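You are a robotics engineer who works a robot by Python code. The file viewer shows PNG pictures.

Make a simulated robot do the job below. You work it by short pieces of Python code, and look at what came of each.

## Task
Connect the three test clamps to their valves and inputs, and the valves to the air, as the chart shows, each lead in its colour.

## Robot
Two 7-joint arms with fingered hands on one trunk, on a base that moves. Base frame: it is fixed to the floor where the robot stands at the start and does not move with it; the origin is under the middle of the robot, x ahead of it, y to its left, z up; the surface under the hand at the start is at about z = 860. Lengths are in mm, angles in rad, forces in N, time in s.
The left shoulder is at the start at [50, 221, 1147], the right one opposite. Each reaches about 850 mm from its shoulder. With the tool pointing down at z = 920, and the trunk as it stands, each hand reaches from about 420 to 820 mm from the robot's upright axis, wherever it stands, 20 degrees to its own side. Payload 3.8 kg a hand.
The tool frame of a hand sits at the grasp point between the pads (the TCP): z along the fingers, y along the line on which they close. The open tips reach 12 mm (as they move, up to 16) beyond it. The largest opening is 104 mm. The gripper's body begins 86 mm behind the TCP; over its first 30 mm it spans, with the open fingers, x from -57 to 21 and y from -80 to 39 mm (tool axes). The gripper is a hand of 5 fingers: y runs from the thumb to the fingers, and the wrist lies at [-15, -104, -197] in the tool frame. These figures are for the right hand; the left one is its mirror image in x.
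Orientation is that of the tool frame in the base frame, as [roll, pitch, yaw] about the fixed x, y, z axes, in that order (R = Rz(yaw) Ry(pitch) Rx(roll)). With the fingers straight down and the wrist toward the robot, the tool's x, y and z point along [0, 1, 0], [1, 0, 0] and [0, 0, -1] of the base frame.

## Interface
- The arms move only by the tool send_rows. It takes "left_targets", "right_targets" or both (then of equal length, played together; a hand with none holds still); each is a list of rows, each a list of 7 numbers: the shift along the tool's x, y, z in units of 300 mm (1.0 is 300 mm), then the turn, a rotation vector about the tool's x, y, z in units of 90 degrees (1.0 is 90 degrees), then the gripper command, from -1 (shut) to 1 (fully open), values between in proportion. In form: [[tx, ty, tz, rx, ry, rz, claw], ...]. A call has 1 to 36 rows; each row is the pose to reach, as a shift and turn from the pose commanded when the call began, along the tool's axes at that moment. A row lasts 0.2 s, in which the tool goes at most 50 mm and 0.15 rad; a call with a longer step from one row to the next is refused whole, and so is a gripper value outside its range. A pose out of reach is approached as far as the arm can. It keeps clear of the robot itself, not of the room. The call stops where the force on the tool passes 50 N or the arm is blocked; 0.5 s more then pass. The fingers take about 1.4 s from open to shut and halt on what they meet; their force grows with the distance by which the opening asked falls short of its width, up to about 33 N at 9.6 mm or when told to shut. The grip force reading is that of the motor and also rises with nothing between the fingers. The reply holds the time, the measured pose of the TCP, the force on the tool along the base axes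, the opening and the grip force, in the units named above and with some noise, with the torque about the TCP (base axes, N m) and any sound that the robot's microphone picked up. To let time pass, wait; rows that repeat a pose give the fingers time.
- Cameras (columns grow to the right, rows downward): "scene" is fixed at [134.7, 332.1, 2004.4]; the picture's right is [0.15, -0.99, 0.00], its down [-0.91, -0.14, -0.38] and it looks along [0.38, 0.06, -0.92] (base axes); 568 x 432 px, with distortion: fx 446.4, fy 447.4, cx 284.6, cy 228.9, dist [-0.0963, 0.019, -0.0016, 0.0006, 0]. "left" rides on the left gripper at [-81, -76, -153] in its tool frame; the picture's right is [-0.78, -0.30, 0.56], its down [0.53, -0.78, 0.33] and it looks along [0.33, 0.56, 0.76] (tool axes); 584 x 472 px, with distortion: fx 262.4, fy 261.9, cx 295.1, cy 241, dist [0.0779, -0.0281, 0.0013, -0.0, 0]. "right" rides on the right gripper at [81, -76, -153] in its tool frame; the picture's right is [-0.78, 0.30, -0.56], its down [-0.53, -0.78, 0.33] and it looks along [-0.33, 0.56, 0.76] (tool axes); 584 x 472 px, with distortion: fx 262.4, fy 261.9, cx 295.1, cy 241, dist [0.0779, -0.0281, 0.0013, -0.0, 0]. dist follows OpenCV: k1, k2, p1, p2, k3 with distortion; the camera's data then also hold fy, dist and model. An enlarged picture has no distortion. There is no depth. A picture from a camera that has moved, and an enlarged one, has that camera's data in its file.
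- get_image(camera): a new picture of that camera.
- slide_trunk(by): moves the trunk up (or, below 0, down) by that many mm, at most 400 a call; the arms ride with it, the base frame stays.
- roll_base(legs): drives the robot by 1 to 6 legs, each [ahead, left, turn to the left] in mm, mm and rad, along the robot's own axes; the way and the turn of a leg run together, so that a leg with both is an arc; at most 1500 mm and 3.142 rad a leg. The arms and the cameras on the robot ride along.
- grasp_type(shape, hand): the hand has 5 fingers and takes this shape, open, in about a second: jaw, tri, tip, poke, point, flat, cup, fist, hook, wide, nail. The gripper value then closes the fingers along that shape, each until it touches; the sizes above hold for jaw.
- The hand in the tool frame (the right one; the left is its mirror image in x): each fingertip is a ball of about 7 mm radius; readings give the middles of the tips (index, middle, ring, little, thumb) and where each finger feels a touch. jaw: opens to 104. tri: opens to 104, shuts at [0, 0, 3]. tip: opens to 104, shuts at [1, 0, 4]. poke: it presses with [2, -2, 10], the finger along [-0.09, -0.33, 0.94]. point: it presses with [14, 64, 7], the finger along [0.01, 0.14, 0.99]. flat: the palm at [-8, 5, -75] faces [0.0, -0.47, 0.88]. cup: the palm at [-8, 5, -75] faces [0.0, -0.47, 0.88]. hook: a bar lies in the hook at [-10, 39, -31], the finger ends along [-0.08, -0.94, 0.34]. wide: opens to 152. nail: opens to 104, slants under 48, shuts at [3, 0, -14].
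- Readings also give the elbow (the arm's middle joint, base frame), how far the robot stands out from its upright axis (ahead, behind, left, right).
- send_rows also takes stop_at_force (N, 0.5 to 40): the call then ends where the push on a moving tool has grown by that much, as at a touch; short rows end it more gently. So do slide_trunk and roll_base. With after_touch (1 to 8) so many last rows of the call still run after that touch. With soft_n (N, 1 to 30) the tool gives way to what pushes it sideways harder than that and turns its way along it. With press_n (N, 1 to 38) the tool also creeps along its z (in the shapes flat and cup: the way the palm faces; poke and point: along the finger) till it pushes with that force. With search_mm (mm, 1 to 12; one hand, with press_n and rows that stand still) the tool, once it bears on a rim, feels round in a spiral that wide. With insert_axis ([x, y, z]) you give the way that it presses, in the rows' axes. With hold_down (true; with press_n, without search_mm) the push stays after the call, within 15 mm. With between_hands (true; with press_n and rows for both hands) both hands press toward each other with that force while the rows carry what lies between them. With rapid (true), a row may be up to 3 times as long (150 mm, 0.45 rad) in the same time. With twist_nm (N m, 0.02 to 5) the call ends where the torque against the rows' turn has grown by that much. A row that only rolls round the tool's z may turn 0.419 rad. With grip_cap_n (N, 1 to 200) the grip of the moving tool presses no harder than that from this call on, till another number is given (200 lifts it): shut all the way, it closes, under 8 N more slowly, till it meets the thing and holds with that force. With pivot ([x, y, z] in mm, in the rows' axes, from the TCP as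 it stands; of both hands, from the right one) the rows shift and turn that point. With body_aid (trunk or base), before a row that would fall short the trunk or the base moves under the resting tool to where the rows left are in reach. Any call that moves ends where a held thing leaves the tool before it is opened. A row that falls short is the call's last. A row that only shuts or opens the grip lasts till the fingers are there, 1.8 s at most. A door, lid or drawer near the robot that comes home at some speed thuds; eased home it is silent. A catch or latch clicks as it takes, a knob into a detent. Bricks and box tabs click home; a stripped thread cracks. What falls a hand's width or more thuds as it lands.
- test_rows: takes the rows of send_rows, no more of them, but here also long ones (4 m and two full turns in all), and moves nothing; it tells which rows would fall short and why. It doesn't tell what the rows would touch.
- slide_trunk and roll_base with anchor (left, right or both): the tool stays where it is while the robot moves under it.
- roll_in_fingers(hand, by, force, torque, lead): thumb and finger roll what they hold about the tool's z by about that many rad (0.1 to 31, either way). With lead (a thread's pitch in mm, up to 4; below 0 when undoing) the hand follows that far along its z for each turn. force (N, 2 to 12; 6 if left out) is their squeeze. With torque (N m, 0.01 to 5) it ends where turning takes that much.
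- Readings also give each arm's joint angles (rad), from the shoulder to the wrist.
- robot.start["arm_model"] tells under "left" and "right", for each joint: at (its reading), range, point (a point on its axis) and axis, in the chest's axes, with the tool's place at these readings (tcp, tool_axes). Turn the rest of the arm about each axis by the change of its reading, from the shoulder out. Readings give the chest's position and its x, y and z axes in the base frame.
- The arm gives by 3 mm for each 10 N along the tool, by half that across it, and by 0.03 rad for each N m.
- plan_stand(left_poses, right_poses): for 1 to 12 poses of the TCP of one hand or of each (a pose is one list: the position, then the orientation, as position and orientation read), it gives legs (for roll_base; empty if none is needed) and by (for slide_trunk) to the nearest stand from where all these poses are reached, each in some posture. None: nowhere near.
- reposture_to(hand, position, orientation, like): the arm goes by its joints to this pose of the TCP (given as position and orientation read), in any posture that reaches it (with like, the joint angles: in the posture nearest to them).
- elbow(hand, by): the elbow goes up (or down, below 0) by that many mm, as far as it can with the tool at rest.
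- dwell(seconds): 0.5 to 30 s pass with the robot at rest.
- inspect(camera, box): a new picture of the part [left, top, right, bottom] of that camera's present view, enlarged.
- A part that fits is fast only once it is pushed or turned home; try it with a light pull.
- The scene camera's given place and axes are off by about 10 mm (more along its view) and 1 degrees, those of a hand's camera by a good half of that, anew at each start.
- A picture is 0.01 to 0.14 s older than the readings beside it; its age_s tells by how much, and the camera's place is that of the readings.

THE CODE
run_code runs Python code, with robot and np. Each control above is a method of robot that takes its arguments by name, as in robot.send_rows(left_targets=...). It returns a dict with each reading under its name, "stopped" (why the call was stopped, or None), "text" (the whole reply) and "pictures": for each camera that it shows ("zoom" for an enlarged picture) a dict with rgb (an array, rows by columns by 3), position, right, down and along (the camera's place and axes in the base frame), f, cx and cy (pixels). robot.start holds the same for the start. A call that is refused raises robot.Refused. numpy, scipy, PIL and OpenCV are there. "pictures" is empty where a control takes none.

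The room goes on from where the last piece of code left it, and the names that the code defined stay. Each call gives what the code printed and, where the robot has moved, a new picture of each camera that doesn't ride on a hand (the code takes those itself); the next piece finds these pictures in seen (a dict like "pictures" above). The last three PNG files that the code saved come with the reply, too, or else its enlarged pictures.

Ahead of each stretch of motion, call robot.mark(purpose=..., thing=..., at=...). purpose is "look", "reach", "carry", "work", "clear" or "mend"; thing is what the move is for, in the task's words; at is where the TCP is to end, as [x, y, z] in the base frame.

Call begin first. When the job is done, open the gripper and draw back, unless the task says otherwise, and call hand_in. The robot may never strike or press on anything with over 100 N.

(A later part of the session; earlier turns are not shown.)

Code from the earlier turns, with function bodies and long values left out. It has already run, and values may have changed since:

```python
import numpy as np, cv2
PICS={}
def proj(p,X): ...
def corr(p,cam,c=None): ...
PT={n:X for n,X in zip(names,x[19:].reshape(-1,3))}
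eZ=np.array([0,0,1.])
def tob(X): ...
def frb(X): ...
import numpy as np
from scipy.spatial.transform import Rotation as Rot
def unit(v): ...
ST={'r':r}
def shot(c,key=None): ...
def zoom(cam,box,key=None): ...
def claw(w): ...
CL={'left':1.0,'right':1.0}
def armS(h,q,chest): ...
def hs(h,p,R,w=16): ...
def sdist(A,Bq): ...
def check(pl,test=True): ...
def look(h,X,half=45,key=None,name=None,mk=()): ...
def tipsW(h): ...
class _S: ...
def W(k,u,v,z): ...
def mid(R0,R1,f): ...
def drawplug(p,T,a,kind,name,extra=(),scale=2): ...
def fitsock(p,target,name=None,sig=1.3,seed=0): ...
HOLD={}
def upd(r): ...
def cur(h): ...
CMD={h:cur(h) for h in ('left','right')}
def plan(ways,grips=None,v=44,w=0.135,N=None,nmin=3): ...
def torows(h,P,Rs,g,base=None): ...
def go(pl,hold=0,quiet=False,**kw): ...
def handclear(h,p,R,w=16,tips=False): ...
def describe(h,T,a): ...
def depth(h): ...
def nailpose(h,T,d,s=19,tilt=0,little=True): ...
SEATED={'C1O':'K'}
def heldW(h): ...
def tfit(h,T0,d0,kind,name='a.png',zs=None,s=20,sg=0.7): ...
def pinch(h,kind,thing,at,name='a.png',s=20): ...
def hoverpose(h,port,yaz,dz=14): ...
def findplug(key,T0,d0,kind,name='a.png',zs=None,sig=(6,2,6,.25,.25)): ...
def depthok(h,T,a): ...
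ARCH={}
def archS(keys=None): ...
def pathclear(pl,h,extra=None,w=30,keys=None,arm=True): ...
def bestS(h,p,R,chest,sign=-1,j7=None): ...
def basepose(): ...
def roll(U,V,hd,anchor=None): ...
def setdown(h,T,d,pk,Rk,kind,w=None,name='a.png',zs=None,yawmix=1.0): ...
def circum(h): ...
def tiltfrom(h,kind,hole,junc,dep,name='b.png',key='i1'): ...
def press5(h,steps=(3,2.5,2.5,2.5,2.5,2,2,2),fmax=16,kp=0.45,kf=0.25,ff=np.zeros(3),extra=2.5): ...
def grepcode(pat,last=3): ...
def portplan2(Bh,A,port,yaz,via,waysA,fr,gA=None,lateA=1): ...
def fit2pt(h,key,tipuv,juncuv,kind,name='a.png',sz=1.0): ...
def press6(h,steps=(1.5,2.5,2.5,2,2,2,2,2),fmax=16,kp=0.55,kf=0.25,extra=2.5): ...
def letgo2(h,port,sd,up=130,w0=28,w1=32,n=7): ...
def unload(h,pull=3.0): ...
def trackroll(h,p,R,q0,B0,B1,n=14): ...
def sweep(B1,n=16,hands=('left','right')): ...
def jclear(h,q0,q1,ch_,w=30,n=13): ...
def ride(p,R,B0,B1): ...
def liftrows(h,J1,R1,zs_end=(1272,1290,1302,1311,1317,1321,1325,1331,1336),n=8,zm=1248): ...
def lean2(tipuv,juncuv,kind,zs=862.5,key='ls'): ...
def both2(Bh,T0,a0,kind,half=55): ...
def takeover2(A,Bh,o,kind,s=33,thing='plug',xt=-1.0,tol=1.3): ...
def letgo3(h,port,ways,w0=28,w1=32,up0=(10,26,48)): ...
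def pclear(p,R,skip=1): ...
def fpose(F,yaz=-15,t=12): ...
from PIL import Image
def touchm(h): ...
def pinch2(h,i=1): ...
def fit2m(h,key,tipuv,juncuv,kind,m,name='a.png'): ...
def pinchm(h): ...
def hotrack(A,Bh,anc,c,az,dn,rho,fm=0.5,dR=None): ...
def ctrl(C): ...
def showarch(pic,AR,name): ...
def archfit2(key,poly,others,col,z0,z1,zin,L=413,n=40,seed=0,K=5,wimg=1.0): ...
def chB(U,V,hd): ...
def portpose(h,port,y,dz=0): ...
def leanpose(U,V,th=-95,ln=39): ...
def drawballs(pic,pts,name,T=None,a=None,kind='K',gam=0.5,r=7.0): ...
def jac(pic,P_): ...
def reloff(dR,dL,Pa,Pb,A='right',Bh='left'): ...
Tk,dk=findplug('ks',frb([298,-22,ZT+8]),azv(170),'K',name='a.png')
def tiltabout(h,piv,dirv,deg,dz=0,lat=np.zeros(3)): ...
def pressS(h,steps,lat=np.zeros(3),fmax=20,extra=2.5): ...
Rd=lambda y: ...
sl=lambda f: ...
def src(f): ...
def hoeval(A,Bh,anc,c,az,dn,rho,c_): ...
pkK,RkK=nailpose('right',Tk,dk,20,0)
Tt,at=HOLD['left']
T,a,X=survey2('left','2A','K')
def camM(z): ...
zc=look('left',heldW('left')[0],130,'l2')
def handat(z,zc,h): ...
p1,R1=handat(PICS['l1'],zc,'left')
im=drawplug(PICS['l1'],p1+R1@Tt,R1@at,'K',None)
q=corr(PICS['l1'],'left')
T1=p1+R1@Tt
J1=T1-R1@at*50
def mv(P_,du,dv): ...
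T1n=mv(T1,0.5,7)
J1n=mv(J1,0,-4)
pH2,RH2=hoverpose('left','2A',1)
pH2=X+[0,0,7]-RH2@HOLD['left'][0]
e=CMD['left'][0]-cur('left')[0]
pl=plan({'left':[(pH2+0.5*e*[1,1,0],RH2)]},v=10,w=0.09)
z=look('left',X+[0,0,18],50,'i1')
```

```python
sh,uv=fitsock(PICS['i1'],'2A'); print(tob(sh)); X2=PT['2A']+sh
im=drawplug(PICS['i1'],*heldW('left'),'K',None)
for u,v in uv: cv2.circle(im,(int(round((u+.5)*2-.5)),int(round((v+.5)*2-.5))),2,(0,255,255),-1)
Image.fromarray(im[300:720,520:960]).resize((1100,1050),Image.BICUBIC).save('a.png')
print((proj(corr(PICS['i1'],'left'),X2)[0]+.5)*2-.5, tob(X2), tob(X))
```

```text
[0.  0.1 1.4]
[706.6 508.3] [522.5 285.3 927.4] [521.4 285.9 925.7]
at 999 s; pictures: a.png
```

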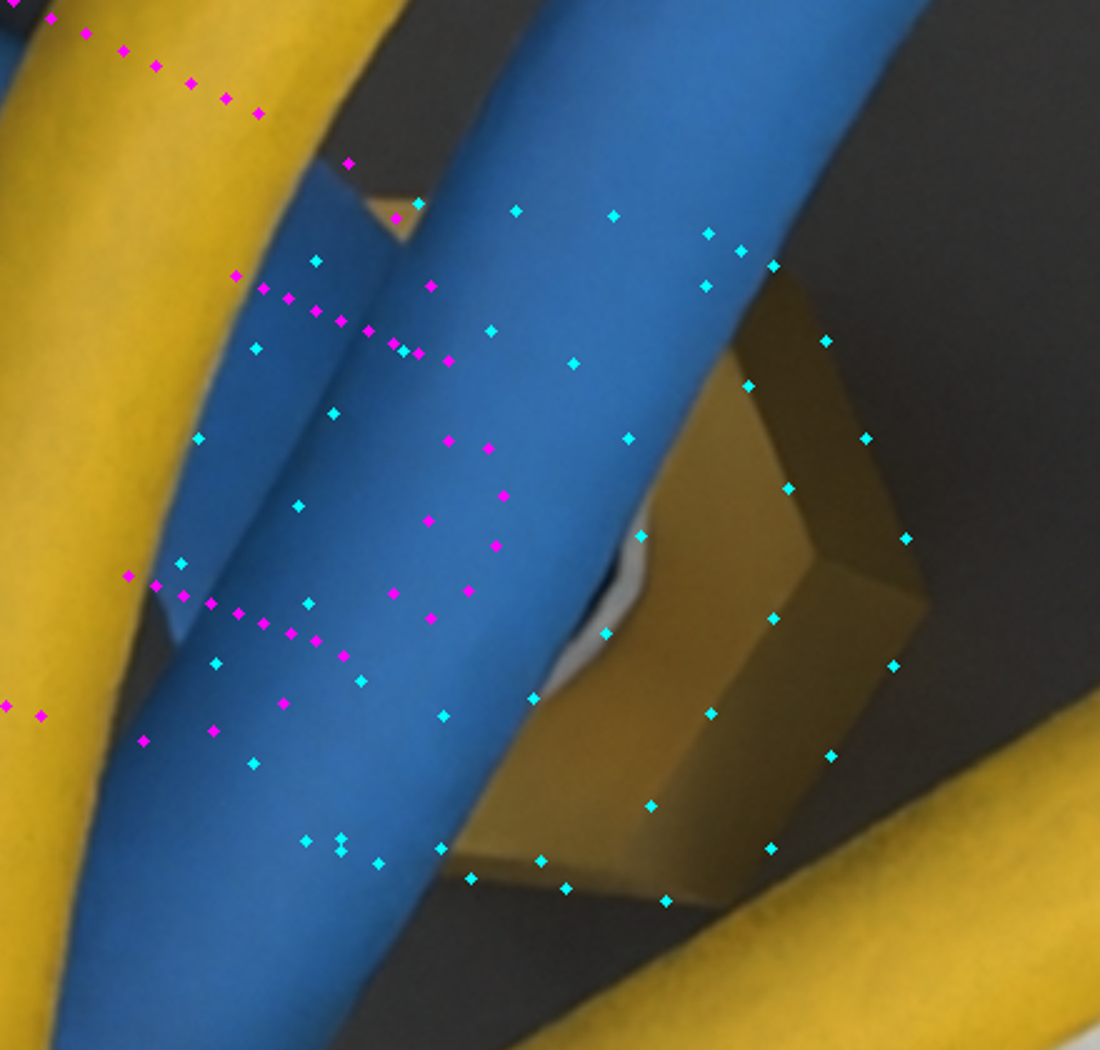

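```python
X=W('i1',709,509,926.8); e=frb(depth('left')); print(tob(X),depth('left'))
lat=-e*[1,1,0]*0.6; p,R=CMD['left']; dz=e[2]+3
P=np.array([p+lat*g-eZ*dz*f for f,g in ((0.2,0.7),(0.45,1),(0.75,1),(1,1),(1,1))])
r=upd(robot.send_rows(left_targets=torows('left',P,Rot.from_matrix([R]*5),np.full(5,CL['left'])))); CMD['left']=(P[-1],R)
print('tip',depth('left'),'F',tob(r['left_ft_force']),circum('left'))
z=look('left',X+[0,0,18],50,'i1'); drawplug(z,*heldW('left'),'K','a.png',[X])
```

```text
[522.6 285.4 926.8] [-0.7 -0.1  5.2]
tip [ 0.8 -0.7 -3.7] F [1.8 0.5 1.6] (array([-1. ,  1.1,  4.4]), np.float64(12.988576624843878))
at 1000 s; pictures: scene, a.png
```

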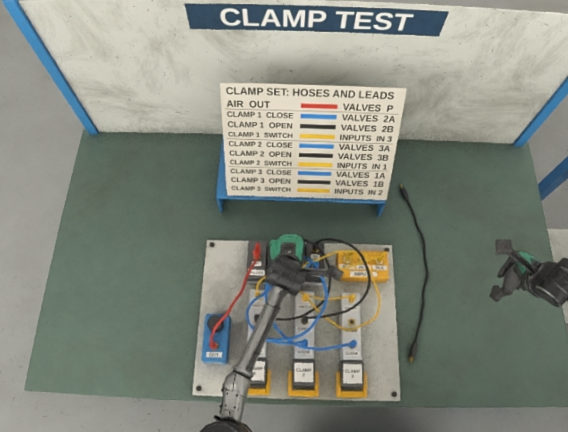

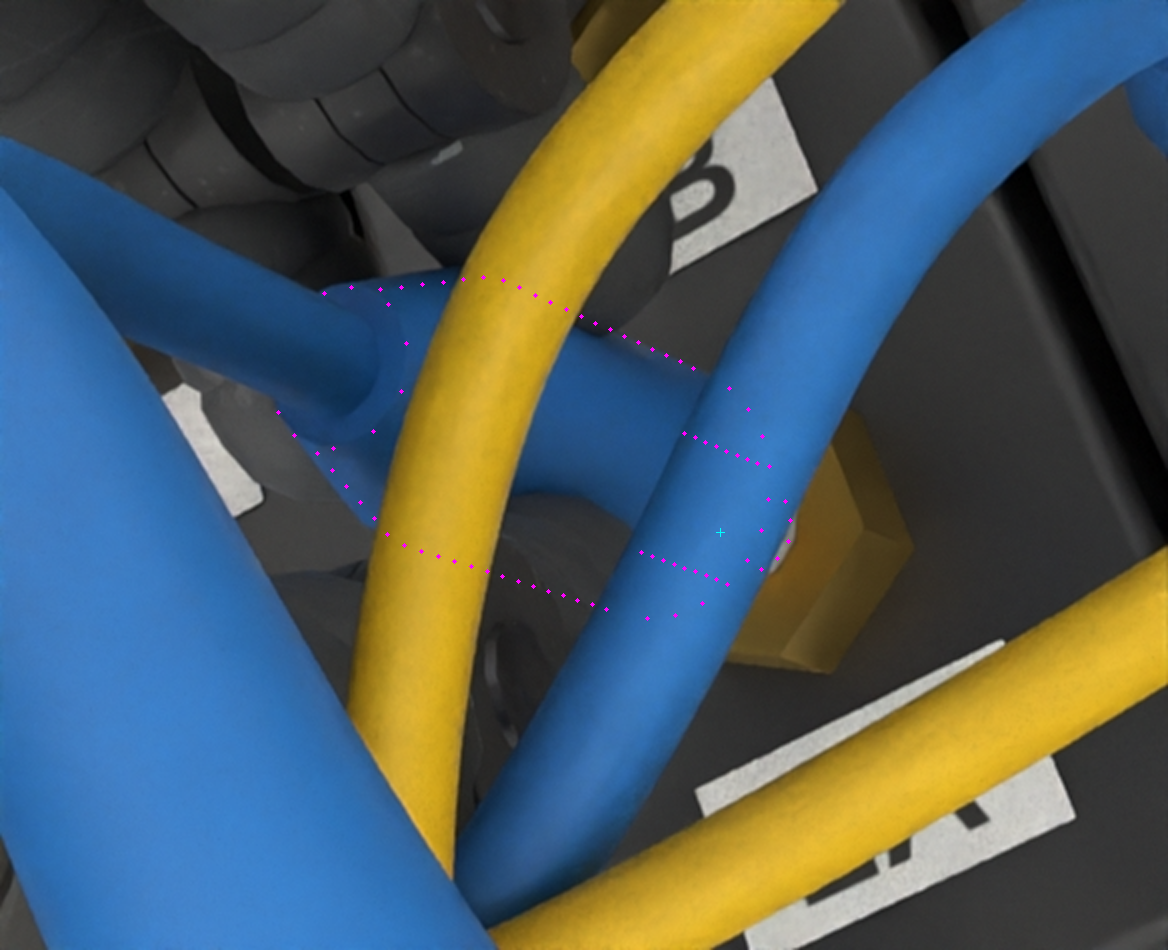

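```python
sh,uv=fitsock(PICS['i1'],'2A'); X2=PT['2A']+sh; hp=(proj(corr(PICS['i1'],'left'),X2)[0]+.5)*2-.5; print(tob(sh),hp)
H0=HOLD['left']
T_,a_,Xh=tiltfrom('left','K',(hp[0]+2,hp[1]+1),(339,364),3.0)
print(ST['r']['left_fingertips'],ST['r']['left_touch'])
```

```text
[ 1.1 -0.2  0.7] [720.4 515.7]
hole [ 0.8 -0.5  0. ] axis [   0.2    1.  -100. ]
left tip(tool) [ 0.   1.7 36.1] alpha -3.4 ay 1.2 s 32.0 off [-1.8  1.9  0.1] tip(bench) [523.4 284.9 923.8] tilt 0.6
[[-9.8, 10.7, 5.5], [9.0, 9.4, 4.2], [24.5, -4.6, -65.1], [37.4, -5.3, -70.4], [0.2, -11.8, 3.4]] [[-6.2, 6.4, 4.1], [5.3, 6.2, 6.9], None, None, [-0.2, -7.3, 3.4]]
at 1000 s; pictures: b.png
```

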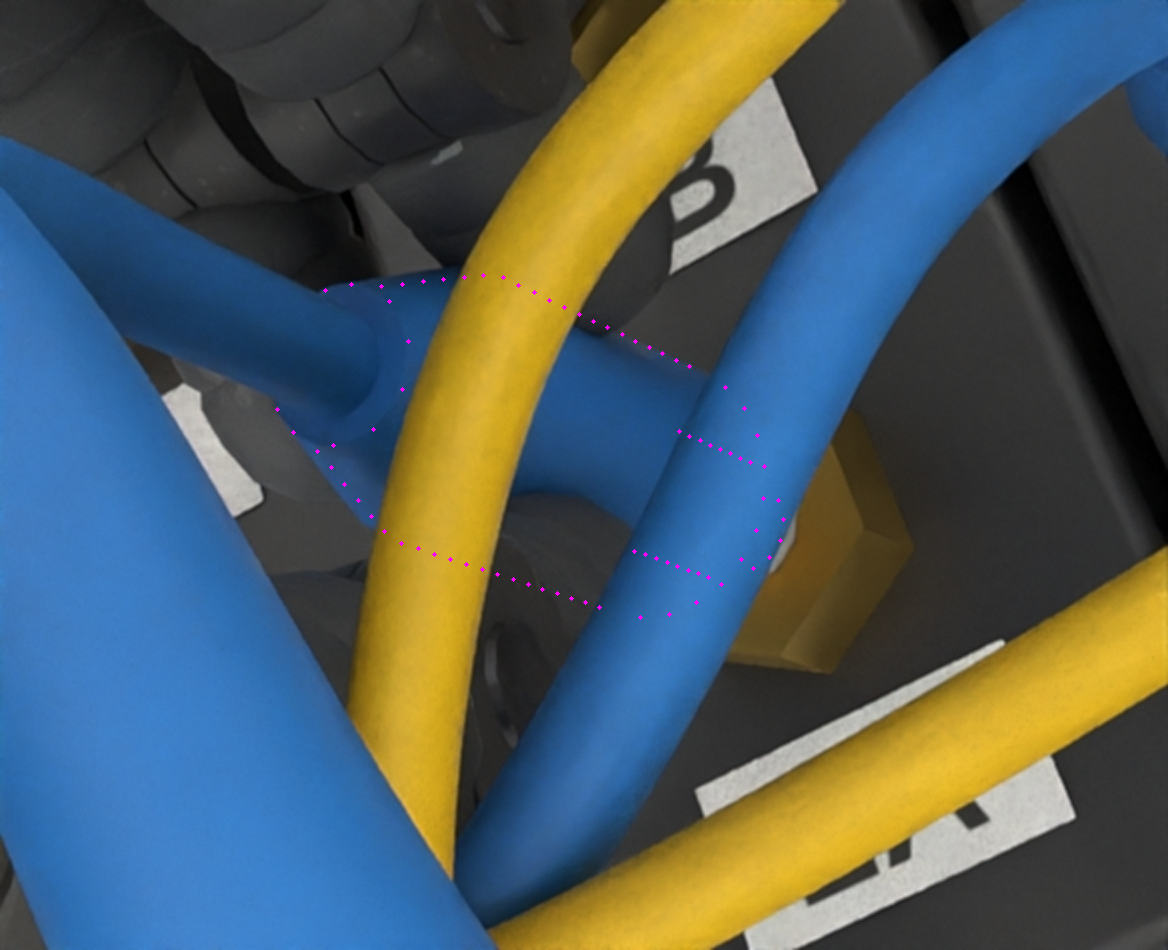

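```python
X=Xh
ok=press5('left',steps=(2.5,2.5),fmax=9); print(ok)
if not ok and depth('left')[2]<-5.2 and ST['r']['left_ft_force'][2]<9:
    ok=press5('left',steps=(2.5,2.5,2.5,2,2,2,2)); print(ok)
z=look('left',X+[0,0,18],50,'i1'); drawplug(z,*heldW('left'),'K','a.png',[X])
```

```text
tip [-0.2  0.2 -3.6] grip [-0.7  0.4] [-0.4  0.9] F [2.1 0.8 4.1] None []
tip [ 0.2  0.9 -5.5] grip [-0.2  1.2] [-0.4  0.9] F [-0.   0.7  4.1] None []
False
tip [ 0.2 -1.  -6.9] grip [-0.5 -2.4] [-1.5  0.4] F [-0.5  1.   5.5] None []
tip [ 0.5  0.2 -8.2] grip [-0.3 -1.2] [-1.5  0.4] F [0.  0.3 8.1] None []
tip [ 0.7  0.2 -9.3] grip [-0.1 -1.1] [-1.5  0.4] F [-1.9 -0.7 11. ] None []
tip [ 0.9  0.6 -9.8] grip [ 0.1 -0.7] [-1.5  0.4] F [-2.4 -1.2 13.5] None []
tip [ -0.1   1.5 -10.2] grip [-1.   0.2] [-1.5  0.4] F [-1.2  1.1 15.3] None []
tip [  0.4   1.5 -13.3] grip [-0.5  0.1] [-1.5  0.4] F [-1.  -1.6 12.4] None ['heard: snap']
tip [ -1.   -0.  -13.9] grip [-2.  -1.3] [-1.5  0.4] F [-1.1  0.1 17.1] None []
True
at 1006 s; pictures: scene, a.png
```

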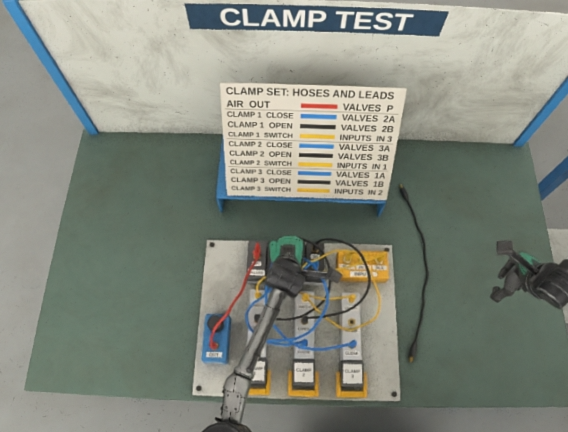

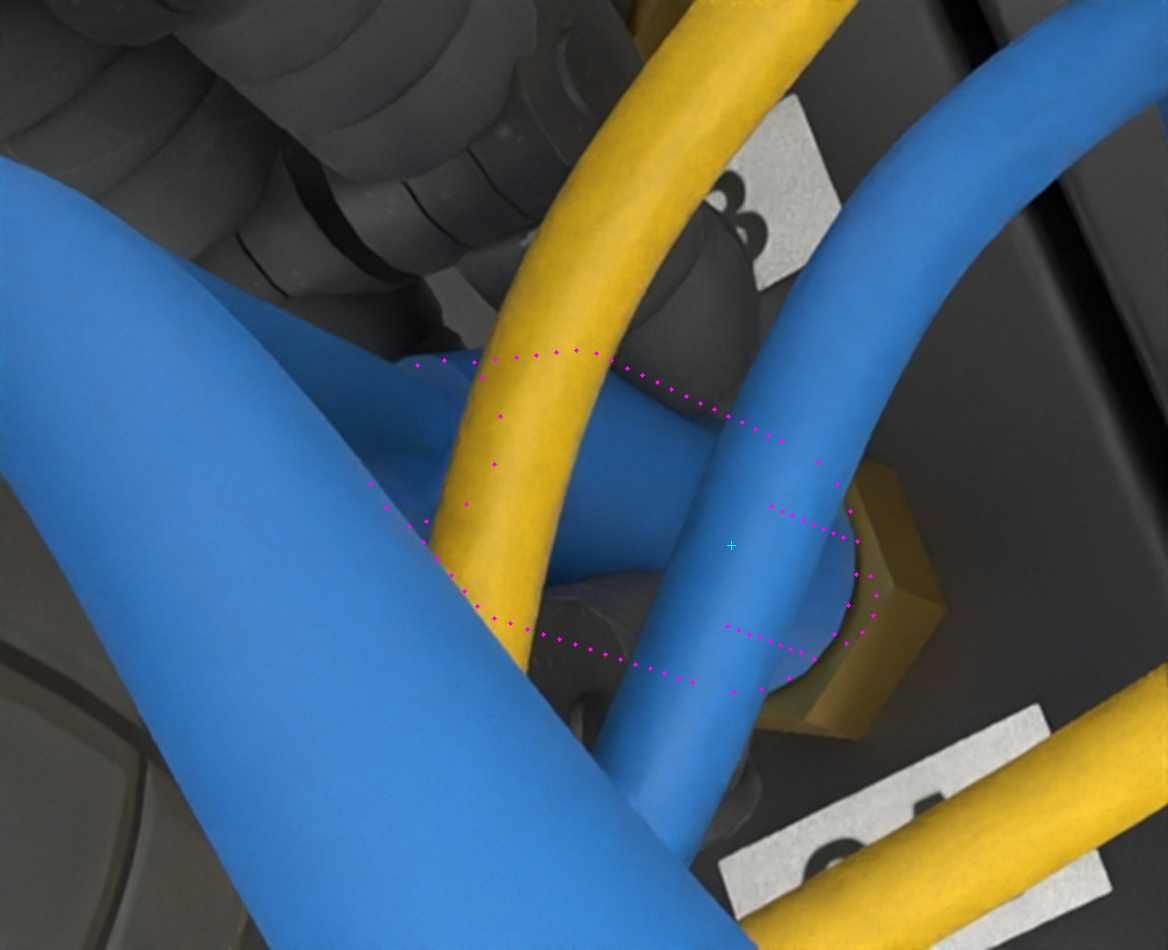

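```python
unload('left',6)
letgo2('left','2A',[8,10,0],up=150,w0=27,w1=30)
SEATED['2A']='B3'
z=look('left',PT['2A']+[0,0,40],120,'l1'); Image.fromarray(z['rgb']).resize((1168,944)).save('a.png')
z=look('scene',frb([450,270,980]),170,'sc1'); Image.fromarray(z['rgb']).resize((1136,864),Image.LANCZOS).save('b.png')
```

```text
pull: tip [ -1.1  -0.6 -12.2] F [0.6 0.9 1.2] []
t 1008.9 None [] left [523.6 285.6 950.8] F [0.1, -0.4, 0.1] w 30.0 g 0.1 tips [-8.3, 20.1, 3.8] [0.8, -24.1, 3.5] touch [[3.4, 41.3, -3.3]]
["left joints allow a turn about the tool's z of: [0.873, -1.571]"]
err [-2.4  0.6  1.7] 0.005 t 1010.7 None [] left [ 532.1  299.  1100.5] F [-0.1, 0.1, -0.1] w 30.9 g 0.0 tips [-9.2, 21.9, 4.2] [0.0, -23.0, 2.5] touch []
at 1011 s; pictures: scene, a.png, b.png
```

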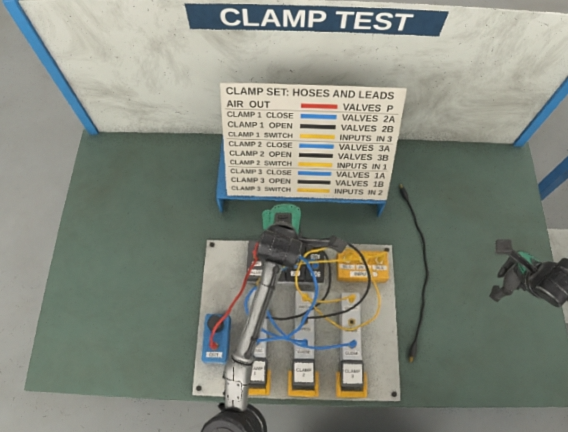

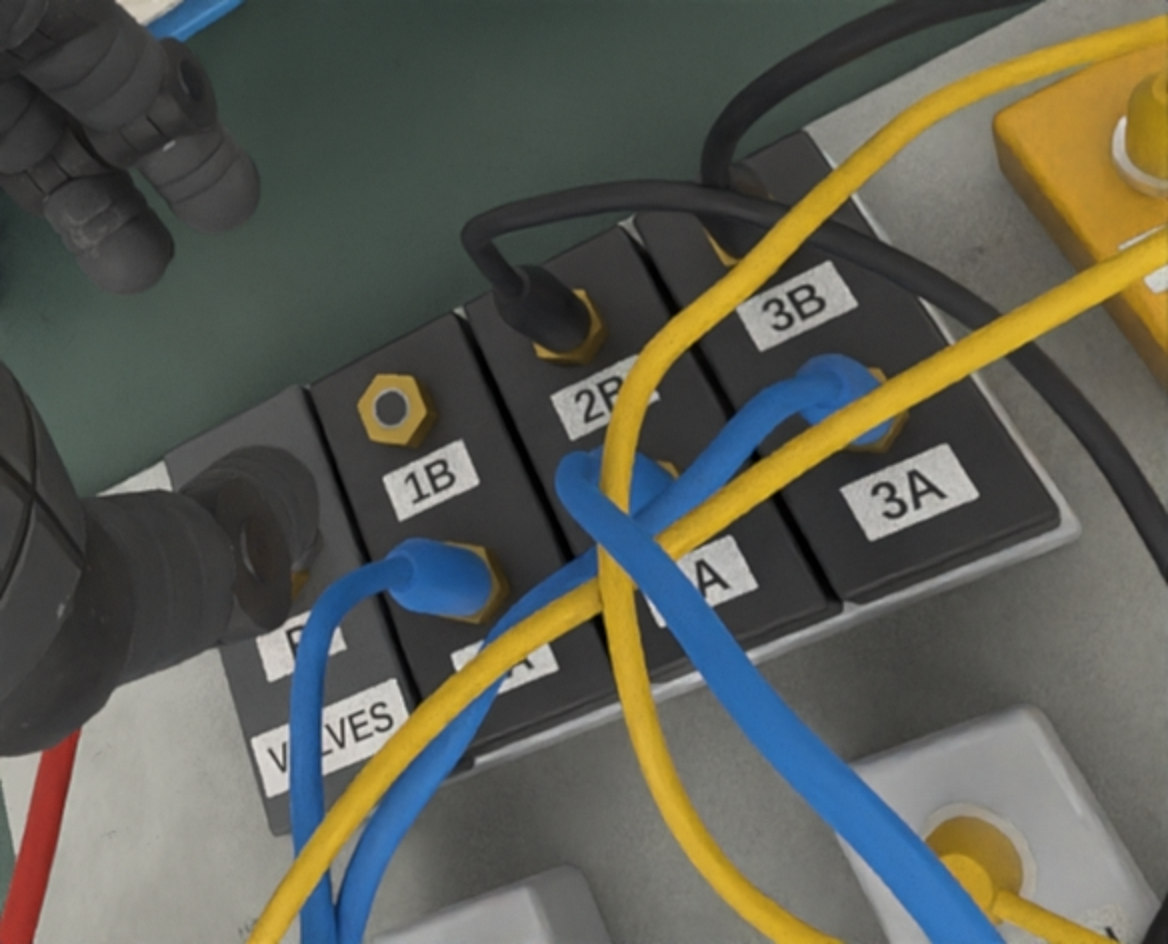

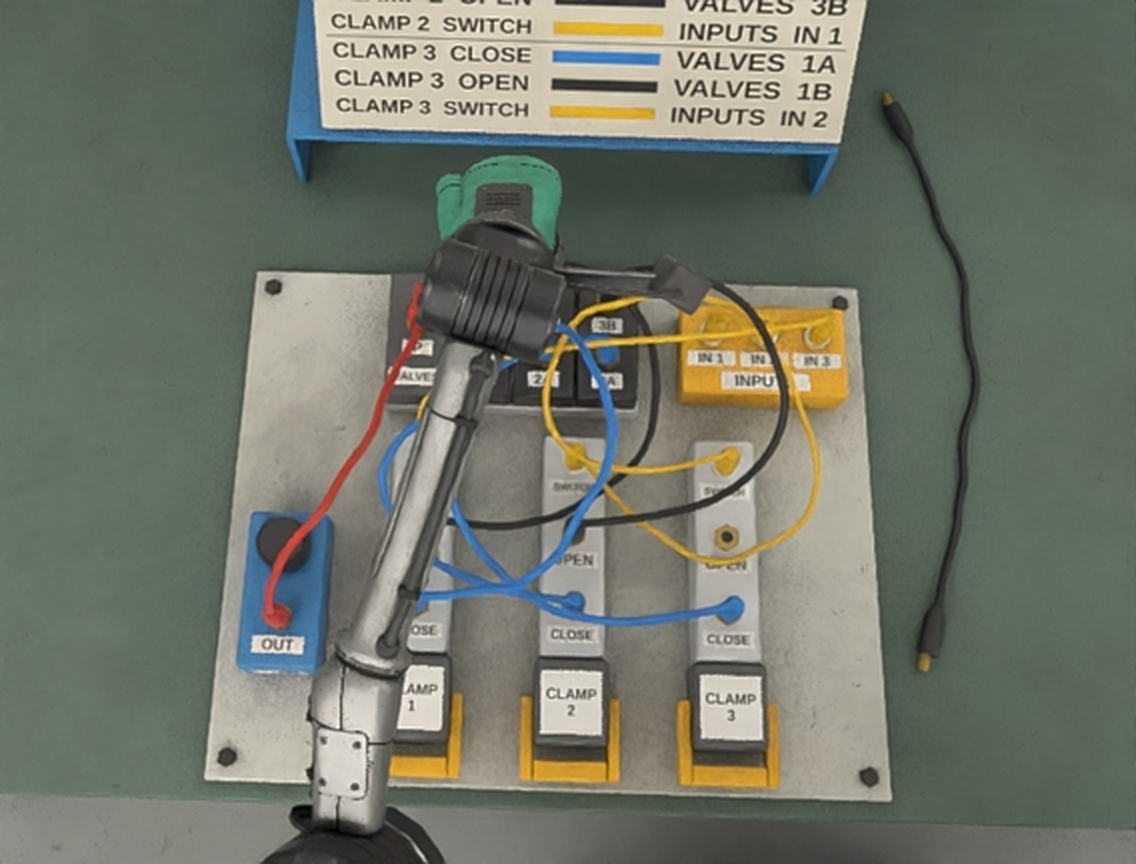

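```python
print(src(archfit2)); print(grepcode('archfit2\\(\'') )
import linecache
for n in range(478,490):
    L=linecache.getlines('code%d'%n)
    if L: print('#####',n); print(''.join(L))
```

```text
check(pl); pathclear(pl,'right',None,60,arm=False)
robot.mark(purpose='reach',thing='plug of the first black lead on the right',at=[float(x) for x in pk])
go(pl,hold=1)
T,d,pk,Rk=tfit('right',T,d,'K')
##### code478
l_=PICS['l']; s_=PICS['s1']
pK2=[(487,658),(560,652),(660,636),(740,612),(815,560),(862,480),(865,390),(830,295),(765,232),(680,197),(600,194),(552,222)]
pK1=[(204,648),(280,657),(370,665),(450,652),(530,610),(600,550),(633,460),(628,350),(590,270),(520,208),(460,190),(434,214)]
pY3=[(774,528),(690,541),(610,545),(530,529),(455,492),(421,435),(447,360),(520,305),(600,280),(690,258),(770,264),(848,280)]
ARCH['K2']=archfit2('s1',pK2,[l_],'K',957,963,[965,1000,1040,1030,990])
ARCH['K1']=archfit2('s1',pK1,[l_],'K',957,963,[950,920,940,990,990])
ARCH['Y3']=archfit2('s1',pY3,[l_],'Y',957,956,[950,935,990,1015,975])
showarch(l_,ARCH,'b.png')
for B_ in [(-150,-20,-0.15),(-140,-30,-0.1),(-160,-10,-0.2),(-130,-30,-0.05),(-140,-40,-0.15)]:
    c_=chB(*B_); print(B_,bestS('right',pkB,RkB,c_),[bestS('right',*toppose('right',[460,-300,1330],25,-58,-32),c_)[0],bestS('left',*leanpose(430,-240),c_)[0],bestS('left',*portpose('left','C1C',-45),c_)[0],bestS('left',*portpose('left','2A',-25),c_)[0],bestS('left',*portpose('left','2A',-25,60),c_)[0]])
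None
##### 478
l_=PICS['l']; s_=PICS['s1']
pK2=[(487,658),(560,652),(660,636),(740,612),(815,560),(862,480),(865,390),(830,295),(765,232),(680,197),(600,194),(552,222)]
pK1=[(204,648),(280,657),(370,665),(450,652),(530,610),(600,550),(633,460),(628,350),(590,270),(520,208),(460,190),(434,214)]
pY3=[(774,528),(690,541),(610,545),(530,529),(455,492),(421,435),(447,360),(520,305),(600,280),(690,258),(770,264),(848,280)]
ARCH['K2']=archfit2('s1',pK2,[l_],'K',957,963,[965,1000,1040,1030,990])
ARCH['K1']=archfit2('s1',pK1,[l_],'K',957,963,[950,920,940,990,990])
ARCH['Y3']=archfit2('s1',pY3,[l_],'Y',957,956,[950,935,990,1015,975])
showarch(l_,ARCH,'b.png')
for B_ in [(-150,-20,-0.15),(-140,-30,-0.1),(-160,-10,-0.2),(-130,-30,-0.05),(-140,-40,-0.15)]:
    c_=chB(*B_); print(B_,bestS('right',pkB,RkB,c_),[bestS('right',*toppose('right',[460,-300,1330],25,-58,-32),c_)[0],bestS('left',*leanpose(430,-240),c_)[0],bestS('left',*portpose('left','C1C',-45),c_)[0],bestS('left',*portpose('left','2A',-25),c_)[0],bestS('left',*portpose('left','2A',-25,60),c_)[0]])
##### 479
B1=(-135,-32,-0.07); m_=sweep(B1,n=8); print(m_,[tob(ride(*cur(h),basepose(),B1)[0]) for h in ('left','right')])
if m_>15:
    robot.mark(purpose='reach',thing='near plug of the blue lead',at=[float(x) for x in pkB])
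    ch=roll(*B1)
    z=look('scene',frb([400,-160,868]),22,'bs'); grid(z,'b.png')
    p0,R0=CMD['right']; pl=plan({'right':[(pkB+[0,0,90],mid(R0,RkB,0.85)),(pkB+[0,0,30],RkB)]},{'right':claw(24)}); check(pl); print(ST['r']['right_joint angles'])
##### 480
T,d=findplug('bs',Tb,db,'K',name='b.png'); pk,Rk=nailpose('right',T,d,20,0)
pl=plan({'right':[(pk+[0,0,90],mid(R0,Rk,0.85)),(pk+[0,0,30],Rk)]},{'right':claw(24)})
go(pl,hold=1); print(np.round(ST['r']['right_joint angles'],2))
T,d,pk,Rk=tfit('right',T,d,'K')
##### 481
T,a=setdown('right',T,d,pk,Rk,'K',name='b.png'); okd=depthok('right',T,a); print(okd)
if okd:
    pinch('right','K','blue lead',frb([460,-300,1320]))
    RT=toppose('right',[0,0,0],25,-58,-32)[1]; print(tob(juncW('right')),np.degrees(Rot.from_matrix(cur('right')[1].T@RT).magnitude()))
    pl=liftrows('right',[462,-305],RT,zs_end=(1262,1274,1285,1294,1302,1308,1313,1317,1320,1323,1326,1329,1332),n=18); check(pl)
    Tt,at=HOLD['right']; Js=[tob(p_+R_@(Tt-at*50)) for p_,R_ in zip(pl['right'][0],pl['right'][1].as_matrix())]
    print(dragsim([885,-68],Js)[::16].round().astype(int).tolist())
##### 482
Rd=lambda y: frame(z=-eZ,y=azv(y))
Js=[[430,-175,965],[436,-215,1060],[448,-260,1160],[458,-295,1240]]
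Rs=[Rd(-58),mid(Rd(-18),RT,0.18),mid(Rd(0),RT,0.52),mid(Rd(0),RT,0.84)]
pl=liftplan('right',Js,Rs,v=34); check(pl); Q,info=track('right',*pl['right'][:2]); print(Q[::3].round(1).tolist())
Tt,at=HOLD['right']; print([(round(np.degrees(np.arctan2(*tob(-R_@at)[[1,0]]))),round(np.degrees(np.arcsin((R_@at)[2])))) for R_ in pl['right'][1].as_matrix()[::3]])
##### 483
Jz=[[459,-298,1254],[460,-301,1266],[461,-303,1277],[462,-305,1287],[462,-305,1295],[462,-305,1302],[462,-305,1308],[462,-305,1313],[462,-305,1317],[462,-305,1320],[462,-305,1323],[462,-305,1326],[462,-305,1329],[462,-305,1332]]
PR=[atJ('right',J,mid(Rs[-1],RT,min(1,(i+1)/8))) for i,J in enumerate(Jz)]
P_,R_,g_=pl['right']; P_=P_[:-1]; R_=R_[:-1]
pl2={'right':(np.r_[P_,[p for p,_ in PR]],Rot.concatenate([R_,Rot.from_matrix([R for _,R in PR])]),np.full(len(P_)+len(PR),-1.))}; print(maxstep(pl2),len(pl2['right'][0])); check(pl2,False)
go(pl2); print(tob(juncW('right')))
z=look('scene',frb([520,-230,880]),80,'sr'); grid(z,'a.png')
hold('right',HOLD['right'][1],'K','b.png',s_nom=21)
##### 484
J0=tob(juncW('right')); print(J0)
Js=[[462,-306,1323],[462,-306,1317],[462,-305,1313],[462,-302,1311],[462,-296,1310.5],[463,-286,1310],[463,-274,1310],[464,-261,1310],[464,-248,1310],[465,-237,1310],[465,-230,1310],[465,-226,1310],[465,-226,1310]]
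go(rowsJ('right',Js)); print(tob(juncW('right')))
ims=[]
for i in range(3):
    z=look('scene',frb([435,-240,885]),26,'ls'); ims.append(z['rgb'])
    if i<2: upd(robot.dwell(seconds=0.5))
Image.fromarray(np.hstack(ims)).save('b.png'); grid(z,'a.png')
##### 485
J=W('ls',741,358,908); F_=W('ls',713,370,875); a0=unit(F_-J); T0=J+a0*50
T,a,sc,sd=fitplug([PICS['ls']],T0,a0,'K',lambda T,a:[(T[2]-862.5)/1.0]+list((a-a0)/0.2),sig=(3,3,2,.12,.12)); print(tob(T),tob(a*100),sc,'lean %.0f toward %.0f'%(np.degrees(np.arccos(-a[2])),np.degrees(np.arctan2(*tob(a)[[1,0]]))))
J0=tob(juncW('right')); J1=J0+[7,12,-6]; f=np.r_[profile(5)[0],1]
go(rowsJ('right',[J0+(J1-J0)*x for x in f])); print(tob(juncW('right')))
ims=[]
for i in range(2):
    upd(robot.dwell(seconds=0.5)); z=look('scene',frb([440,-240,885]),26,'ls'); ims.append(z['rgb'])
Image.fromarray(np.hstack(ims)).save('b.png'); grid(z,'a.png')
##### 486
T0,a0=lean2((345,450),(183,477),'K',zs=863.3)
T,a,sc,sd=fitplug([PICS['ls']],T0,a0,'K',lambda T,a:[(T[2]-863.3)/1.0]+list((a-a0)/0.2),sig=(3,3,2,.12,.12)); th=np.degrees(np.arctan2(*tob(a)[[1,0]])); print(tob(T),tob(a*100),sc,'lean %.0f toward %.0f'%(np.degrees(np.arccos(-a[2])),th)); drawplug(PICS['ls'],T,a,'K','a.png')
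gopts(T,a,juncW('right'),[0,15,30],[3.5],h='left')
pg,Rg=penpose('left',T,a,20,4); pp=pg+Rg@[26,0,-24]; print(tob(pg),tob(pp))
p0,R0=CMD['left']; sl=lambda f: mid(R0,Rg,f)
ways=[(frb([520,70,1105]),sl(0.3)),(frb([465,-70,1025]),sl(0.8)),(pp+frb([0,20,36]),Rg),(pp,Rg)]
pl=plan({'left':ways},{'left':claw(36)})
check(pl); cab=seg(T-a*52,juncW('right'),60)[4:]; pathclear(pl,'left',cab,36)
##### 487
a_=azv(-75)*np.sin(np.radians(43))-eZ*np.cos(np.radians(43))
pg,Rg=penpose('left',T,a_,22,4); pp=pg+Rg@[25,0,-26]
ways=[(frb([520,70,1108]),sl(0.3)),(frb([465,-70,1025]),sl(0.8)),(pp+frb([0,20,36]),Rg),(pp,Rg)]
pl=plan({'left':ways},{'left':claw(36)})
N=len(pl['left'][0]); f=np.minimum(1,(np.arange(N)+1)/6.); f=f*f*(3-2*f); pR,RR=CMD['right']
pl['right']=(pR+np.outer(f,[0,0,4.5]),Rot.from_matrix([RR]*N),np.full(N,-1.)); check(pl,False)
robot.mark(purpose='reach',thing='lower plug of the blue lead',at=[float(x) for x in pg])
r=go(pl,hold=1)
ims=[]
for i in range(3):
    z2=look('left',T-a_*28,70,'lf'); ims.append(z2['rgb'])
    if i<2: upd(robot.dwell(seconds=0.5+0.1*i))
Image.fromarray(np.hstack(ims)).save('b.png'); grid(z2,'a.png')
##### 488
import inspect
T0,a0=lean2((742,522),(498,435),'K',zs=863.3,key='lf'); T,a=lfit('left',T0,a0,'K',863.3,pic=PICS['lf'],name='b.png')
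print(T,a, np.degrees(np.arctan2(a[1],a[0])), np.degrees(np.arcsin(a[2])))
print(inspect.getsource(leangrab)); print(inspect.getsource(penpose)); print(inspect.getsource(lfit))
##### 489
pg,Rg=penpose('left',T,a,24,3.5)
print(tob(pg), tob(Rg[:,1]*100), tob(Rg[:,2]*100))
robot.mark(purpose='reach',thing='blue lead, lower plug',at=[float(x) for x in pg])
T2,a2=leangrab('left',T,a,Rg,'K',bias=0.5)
at 1011 s; pictures: none, as the robot has not moved
```

```python
pB3=[(415,600),(450,595),(500,589),(545,565),(580,520),(605,470),(615,425),(605,380),(585,345),(560,327),(545,340),(548,352)]
try:
    ARCH['B3']=archfit2('sc1',pB3,[PICS['l1']],'B',957,963,[965,1000,1045,1050,1010])
    print([np.round(tob(x[:3])).astype(int).tolist() for x in ARCH['B3'][::3]])
except Exception as e: print('fit failed',e)
showarch(PICS['l1'],ARCH,'a.png')
B1_=(-185,125,-0.2); print('sweep',sweep(B1_,n=8),[tob(ride(*cur(h),basepose(),B1_)[0]) for h in ('left','right')])
B0=basepose(); print(B0)
qL=np.array(ST['r']['left_joint angles'])
b0=np.array([-132.9,-33.1,-0.07])
for f in (0,0.25,0.5,0.75,1):
    Bf=tuple(b0+(np.array(B1_)-b0)*f); p_,R_=ride(*cur('left'),basepose(),Bf)
    print(f,round(sdist(hs('left',p_,R_,30),archS())),round(sdist(armS('left',qL,chB(*Bf)),archS())),handclear('left',p_,R_,30)[:2])
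print(bestS('right',pkK,RkK,chB(*B1_)))
```

```text
cost 44 len 415 [[327, 375, 957], [328, 342, 984], [330, 311, 1009], [342, 284, 1031], [362, 266, 1052], [385, 252, 1068], [412, 243, 1079], [440, 243, 1087], [472, 254, 1076], [511, 275, 1029]]
[[327, 375, 957], [328, 350, 977], [328, 326, 997], [332, 303, 1015], [342, 284, 1031], [356, 270, 1047], [373, 259, 1061], [392, 249, 1071], [412, 243, 1079], [433, 242, 1086], [455, 248, 1086], [482, 258, 1067], [511, 275, 1029], [513, 283, 963]]
left [(52, 171), (55, 171), (55, 171), (55, 171), (52, 171), (46, 171), (42, 171), (38, 171)]
right [(245, 257), (237, 257), (230, 257), (223, 257), (216, 257), (210, 257), (204, 257), (199, 250)]
sweep 38 [array([ 517.4,  364.1, 1100.3]), array([ 356.2,  -45. , 1117.5])]
(np.float64(-132.80534648694427), np.float64(-33.26244044688662), np.float64(-0.06539509376792069))
0 45 152 (99.0, 'table')
0.25 56 144 (99.0, 'table')
0.5 55 139 (99.0, 'table')
0.75 47 137 (99.0, 'table')
1 38 139 (99.0, 'table')
(0.28, array([ 1.8, -0.1, -2.2,  1.1,  1.8, -1.7,  2.7]))
at 1011 s; pictures: a.png
```

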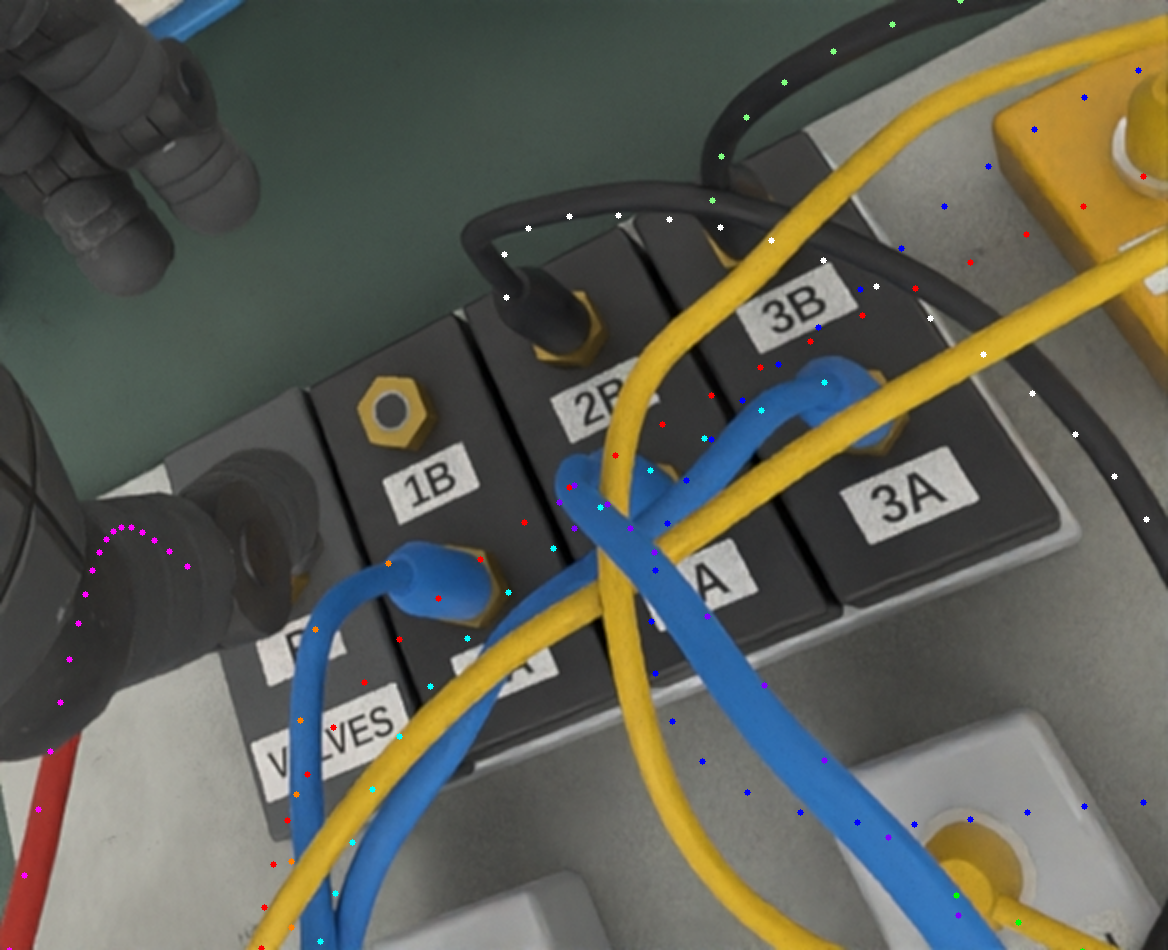

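```python
robot.mark(purpose='reach',thing='near plug of the last black lead',at=[float(x) for x in pkK])
ch=roll(*B1_)
z=look('scene',Tk-dk*25,22,'bs'); T,d=findplug('bs',Tk,dk,'K',name='b.png'); pk,Rk=nailpose('right',T,d,20,0)
p0,R0=CMD['right']; print(tob(p0),tob(R0[:,2]),tob(R0[:,1]))
pl=plan({'right':[(pk+frb([8,-8,110]),mid(R0,Rk,0.8)),(pk+[0,0,30],Rk)]},{'right':claw(24)}); check(pl); pathclear(pl,'right',None,28,arm=True); print(ST['r']['right_joint angles'])
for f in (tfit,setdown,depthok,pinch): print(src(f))
```

```text
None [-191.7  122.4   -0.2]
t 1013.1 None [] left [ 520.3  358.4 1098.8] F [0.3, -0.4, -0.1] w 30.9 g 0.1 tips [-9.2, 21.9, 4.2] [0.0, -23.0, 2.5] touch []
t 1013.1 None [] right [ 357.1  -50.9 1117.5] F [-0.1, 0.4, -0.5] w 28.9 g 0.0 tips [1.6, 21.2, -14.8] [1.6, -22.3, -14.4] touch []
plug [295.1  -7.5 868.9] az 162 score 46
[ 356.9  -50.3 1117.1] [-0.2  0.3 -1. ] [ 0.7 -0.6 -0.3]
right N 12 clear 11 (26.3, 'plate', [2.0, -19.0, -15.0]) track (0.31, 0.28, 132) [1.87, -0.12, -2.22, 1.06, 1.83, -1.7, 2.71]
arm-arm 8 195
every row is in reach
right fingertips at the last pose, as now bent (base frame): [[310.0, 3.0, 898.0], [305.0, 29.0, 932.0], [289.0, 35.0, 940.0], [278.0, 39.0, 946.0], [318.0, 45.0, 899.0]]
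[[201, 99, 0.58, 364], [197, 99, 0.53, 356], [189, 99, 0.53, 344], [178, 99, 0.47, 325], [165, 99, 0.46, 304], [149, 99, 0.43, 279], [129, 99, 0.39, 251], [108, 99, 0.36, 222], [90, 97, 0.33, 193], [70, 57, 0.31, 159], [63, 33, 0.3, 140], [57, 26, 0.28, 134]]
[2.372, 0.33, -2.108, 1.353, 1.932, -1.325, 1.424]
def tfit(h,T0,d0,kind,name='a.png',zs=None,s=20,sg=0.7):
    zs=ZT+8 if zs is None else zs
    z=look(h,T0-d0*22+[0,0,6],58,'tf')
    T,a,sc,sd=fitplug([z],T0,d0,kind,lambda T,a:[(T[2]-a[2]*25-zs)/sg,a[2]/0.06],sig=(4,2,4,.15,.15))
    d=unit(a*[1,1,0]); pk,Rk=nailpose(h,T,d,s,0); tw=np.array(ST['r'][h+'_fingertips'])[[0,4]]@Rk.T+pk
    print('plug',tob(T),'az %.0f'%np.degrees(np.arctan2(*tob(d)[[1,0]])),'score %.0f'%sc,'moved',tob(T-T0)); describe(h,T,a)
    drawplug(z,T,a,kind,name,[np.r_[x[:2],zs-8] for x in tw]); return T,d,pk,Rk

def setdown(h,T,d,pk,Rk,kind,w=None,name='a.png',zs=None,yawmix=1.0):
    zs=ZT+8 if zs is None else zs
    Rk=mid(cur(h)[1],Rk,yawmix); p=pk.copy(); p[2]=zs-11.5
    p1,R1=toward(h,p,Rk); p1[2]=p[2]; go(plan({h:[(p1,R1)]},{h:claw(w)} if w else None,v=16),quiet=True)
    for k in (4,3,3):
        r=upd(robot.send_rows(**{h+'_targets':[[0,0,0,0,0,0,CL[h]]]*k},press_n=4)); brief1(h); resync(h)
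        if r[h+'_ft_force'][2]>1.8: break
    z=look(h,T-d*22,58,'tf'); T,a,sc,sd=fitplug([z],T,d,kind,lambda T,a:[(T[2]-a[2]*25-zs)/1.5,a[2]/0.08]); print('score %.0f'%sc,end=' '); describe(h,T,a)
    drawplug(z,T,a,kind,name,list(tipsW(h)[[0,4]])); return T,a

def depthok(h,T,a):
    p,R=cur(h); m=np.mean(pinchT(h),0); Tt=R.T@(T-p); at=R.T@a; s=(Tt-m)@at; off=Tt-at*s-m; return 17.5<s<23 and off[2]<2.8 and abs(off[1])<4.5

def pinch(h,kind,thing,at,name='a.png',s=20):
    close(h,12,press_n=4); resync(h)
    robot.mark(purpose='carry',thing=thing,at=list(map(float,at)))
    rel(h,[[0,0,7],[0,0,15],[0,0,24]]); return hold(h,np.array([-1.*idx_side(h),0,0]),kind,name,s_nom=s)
at 1013 s; pictures: scene, b.png
```

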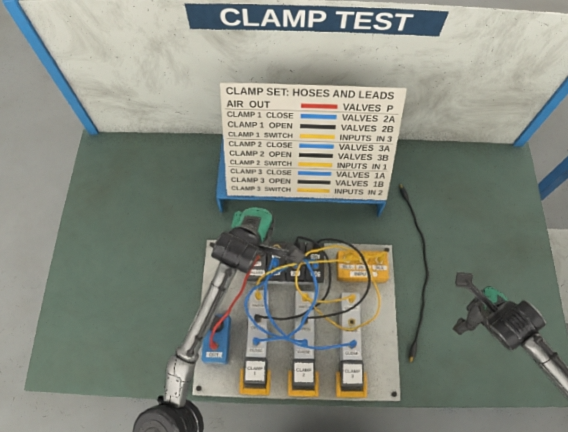

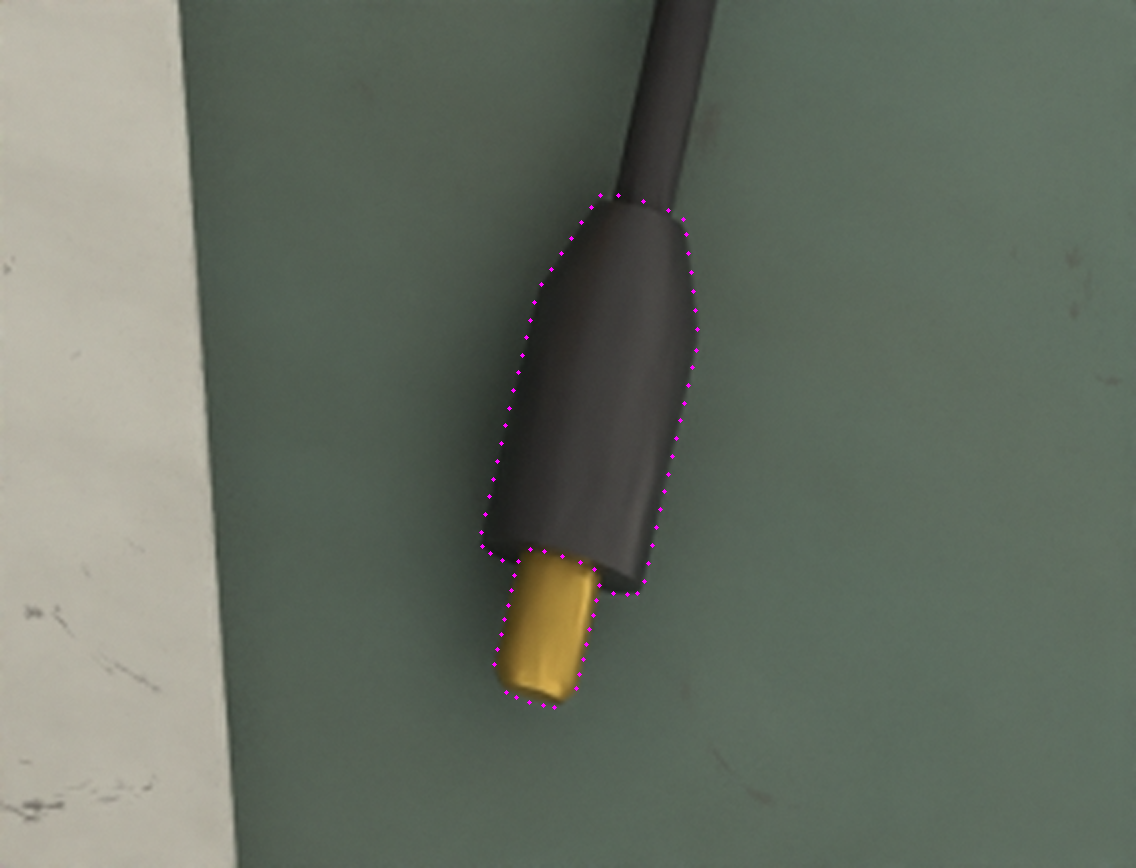

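```python
pl=plan({'right':[(pk+frb([8,-8,110]),mid(R0,Rk,0.8)),(pk+[0,0,30],Rk)]},{'right':claw(23)})
go(pl,hold=1); print(np.round(ST['r']['right_joint angles'],2))
T,d,pk,Rk=tfit('right',T,d,'K')
print(handclear('right',pk,Rk,23))
```

```text
["right joints allow a turn about the tool's z of: [0.524, -2.443]"]
err [-1.5  2.6  0.2] 0.003 t 1015.9 None [] right [314.3 -14.2 884.9] F [-0.2, -0.4, -0.2] w 24.0 g 0.0 tips [2.1, 19.1, -12.9] [2.4, -20.2, -14.8] touch []
[ 1.8 -0.1 -2.1  1.1  1.7 -1.8  2.7]
plug [294.9  -6.7 867.8] az 162 score 29 moved [-0.2  0.8 -1.1]
right tip(tool) [-20.5  -2.7  15.6] alpha -89.2 ay 0.2 s 23.2 off [ 0.4 -2.2 29.1] tip(bench) [294.9  -6.7 867.8] tilt 89.3
(-1.4, 'plate', [2.0, -30.5, -21.0])
at 1016 s; pictures: scene, a.png
```

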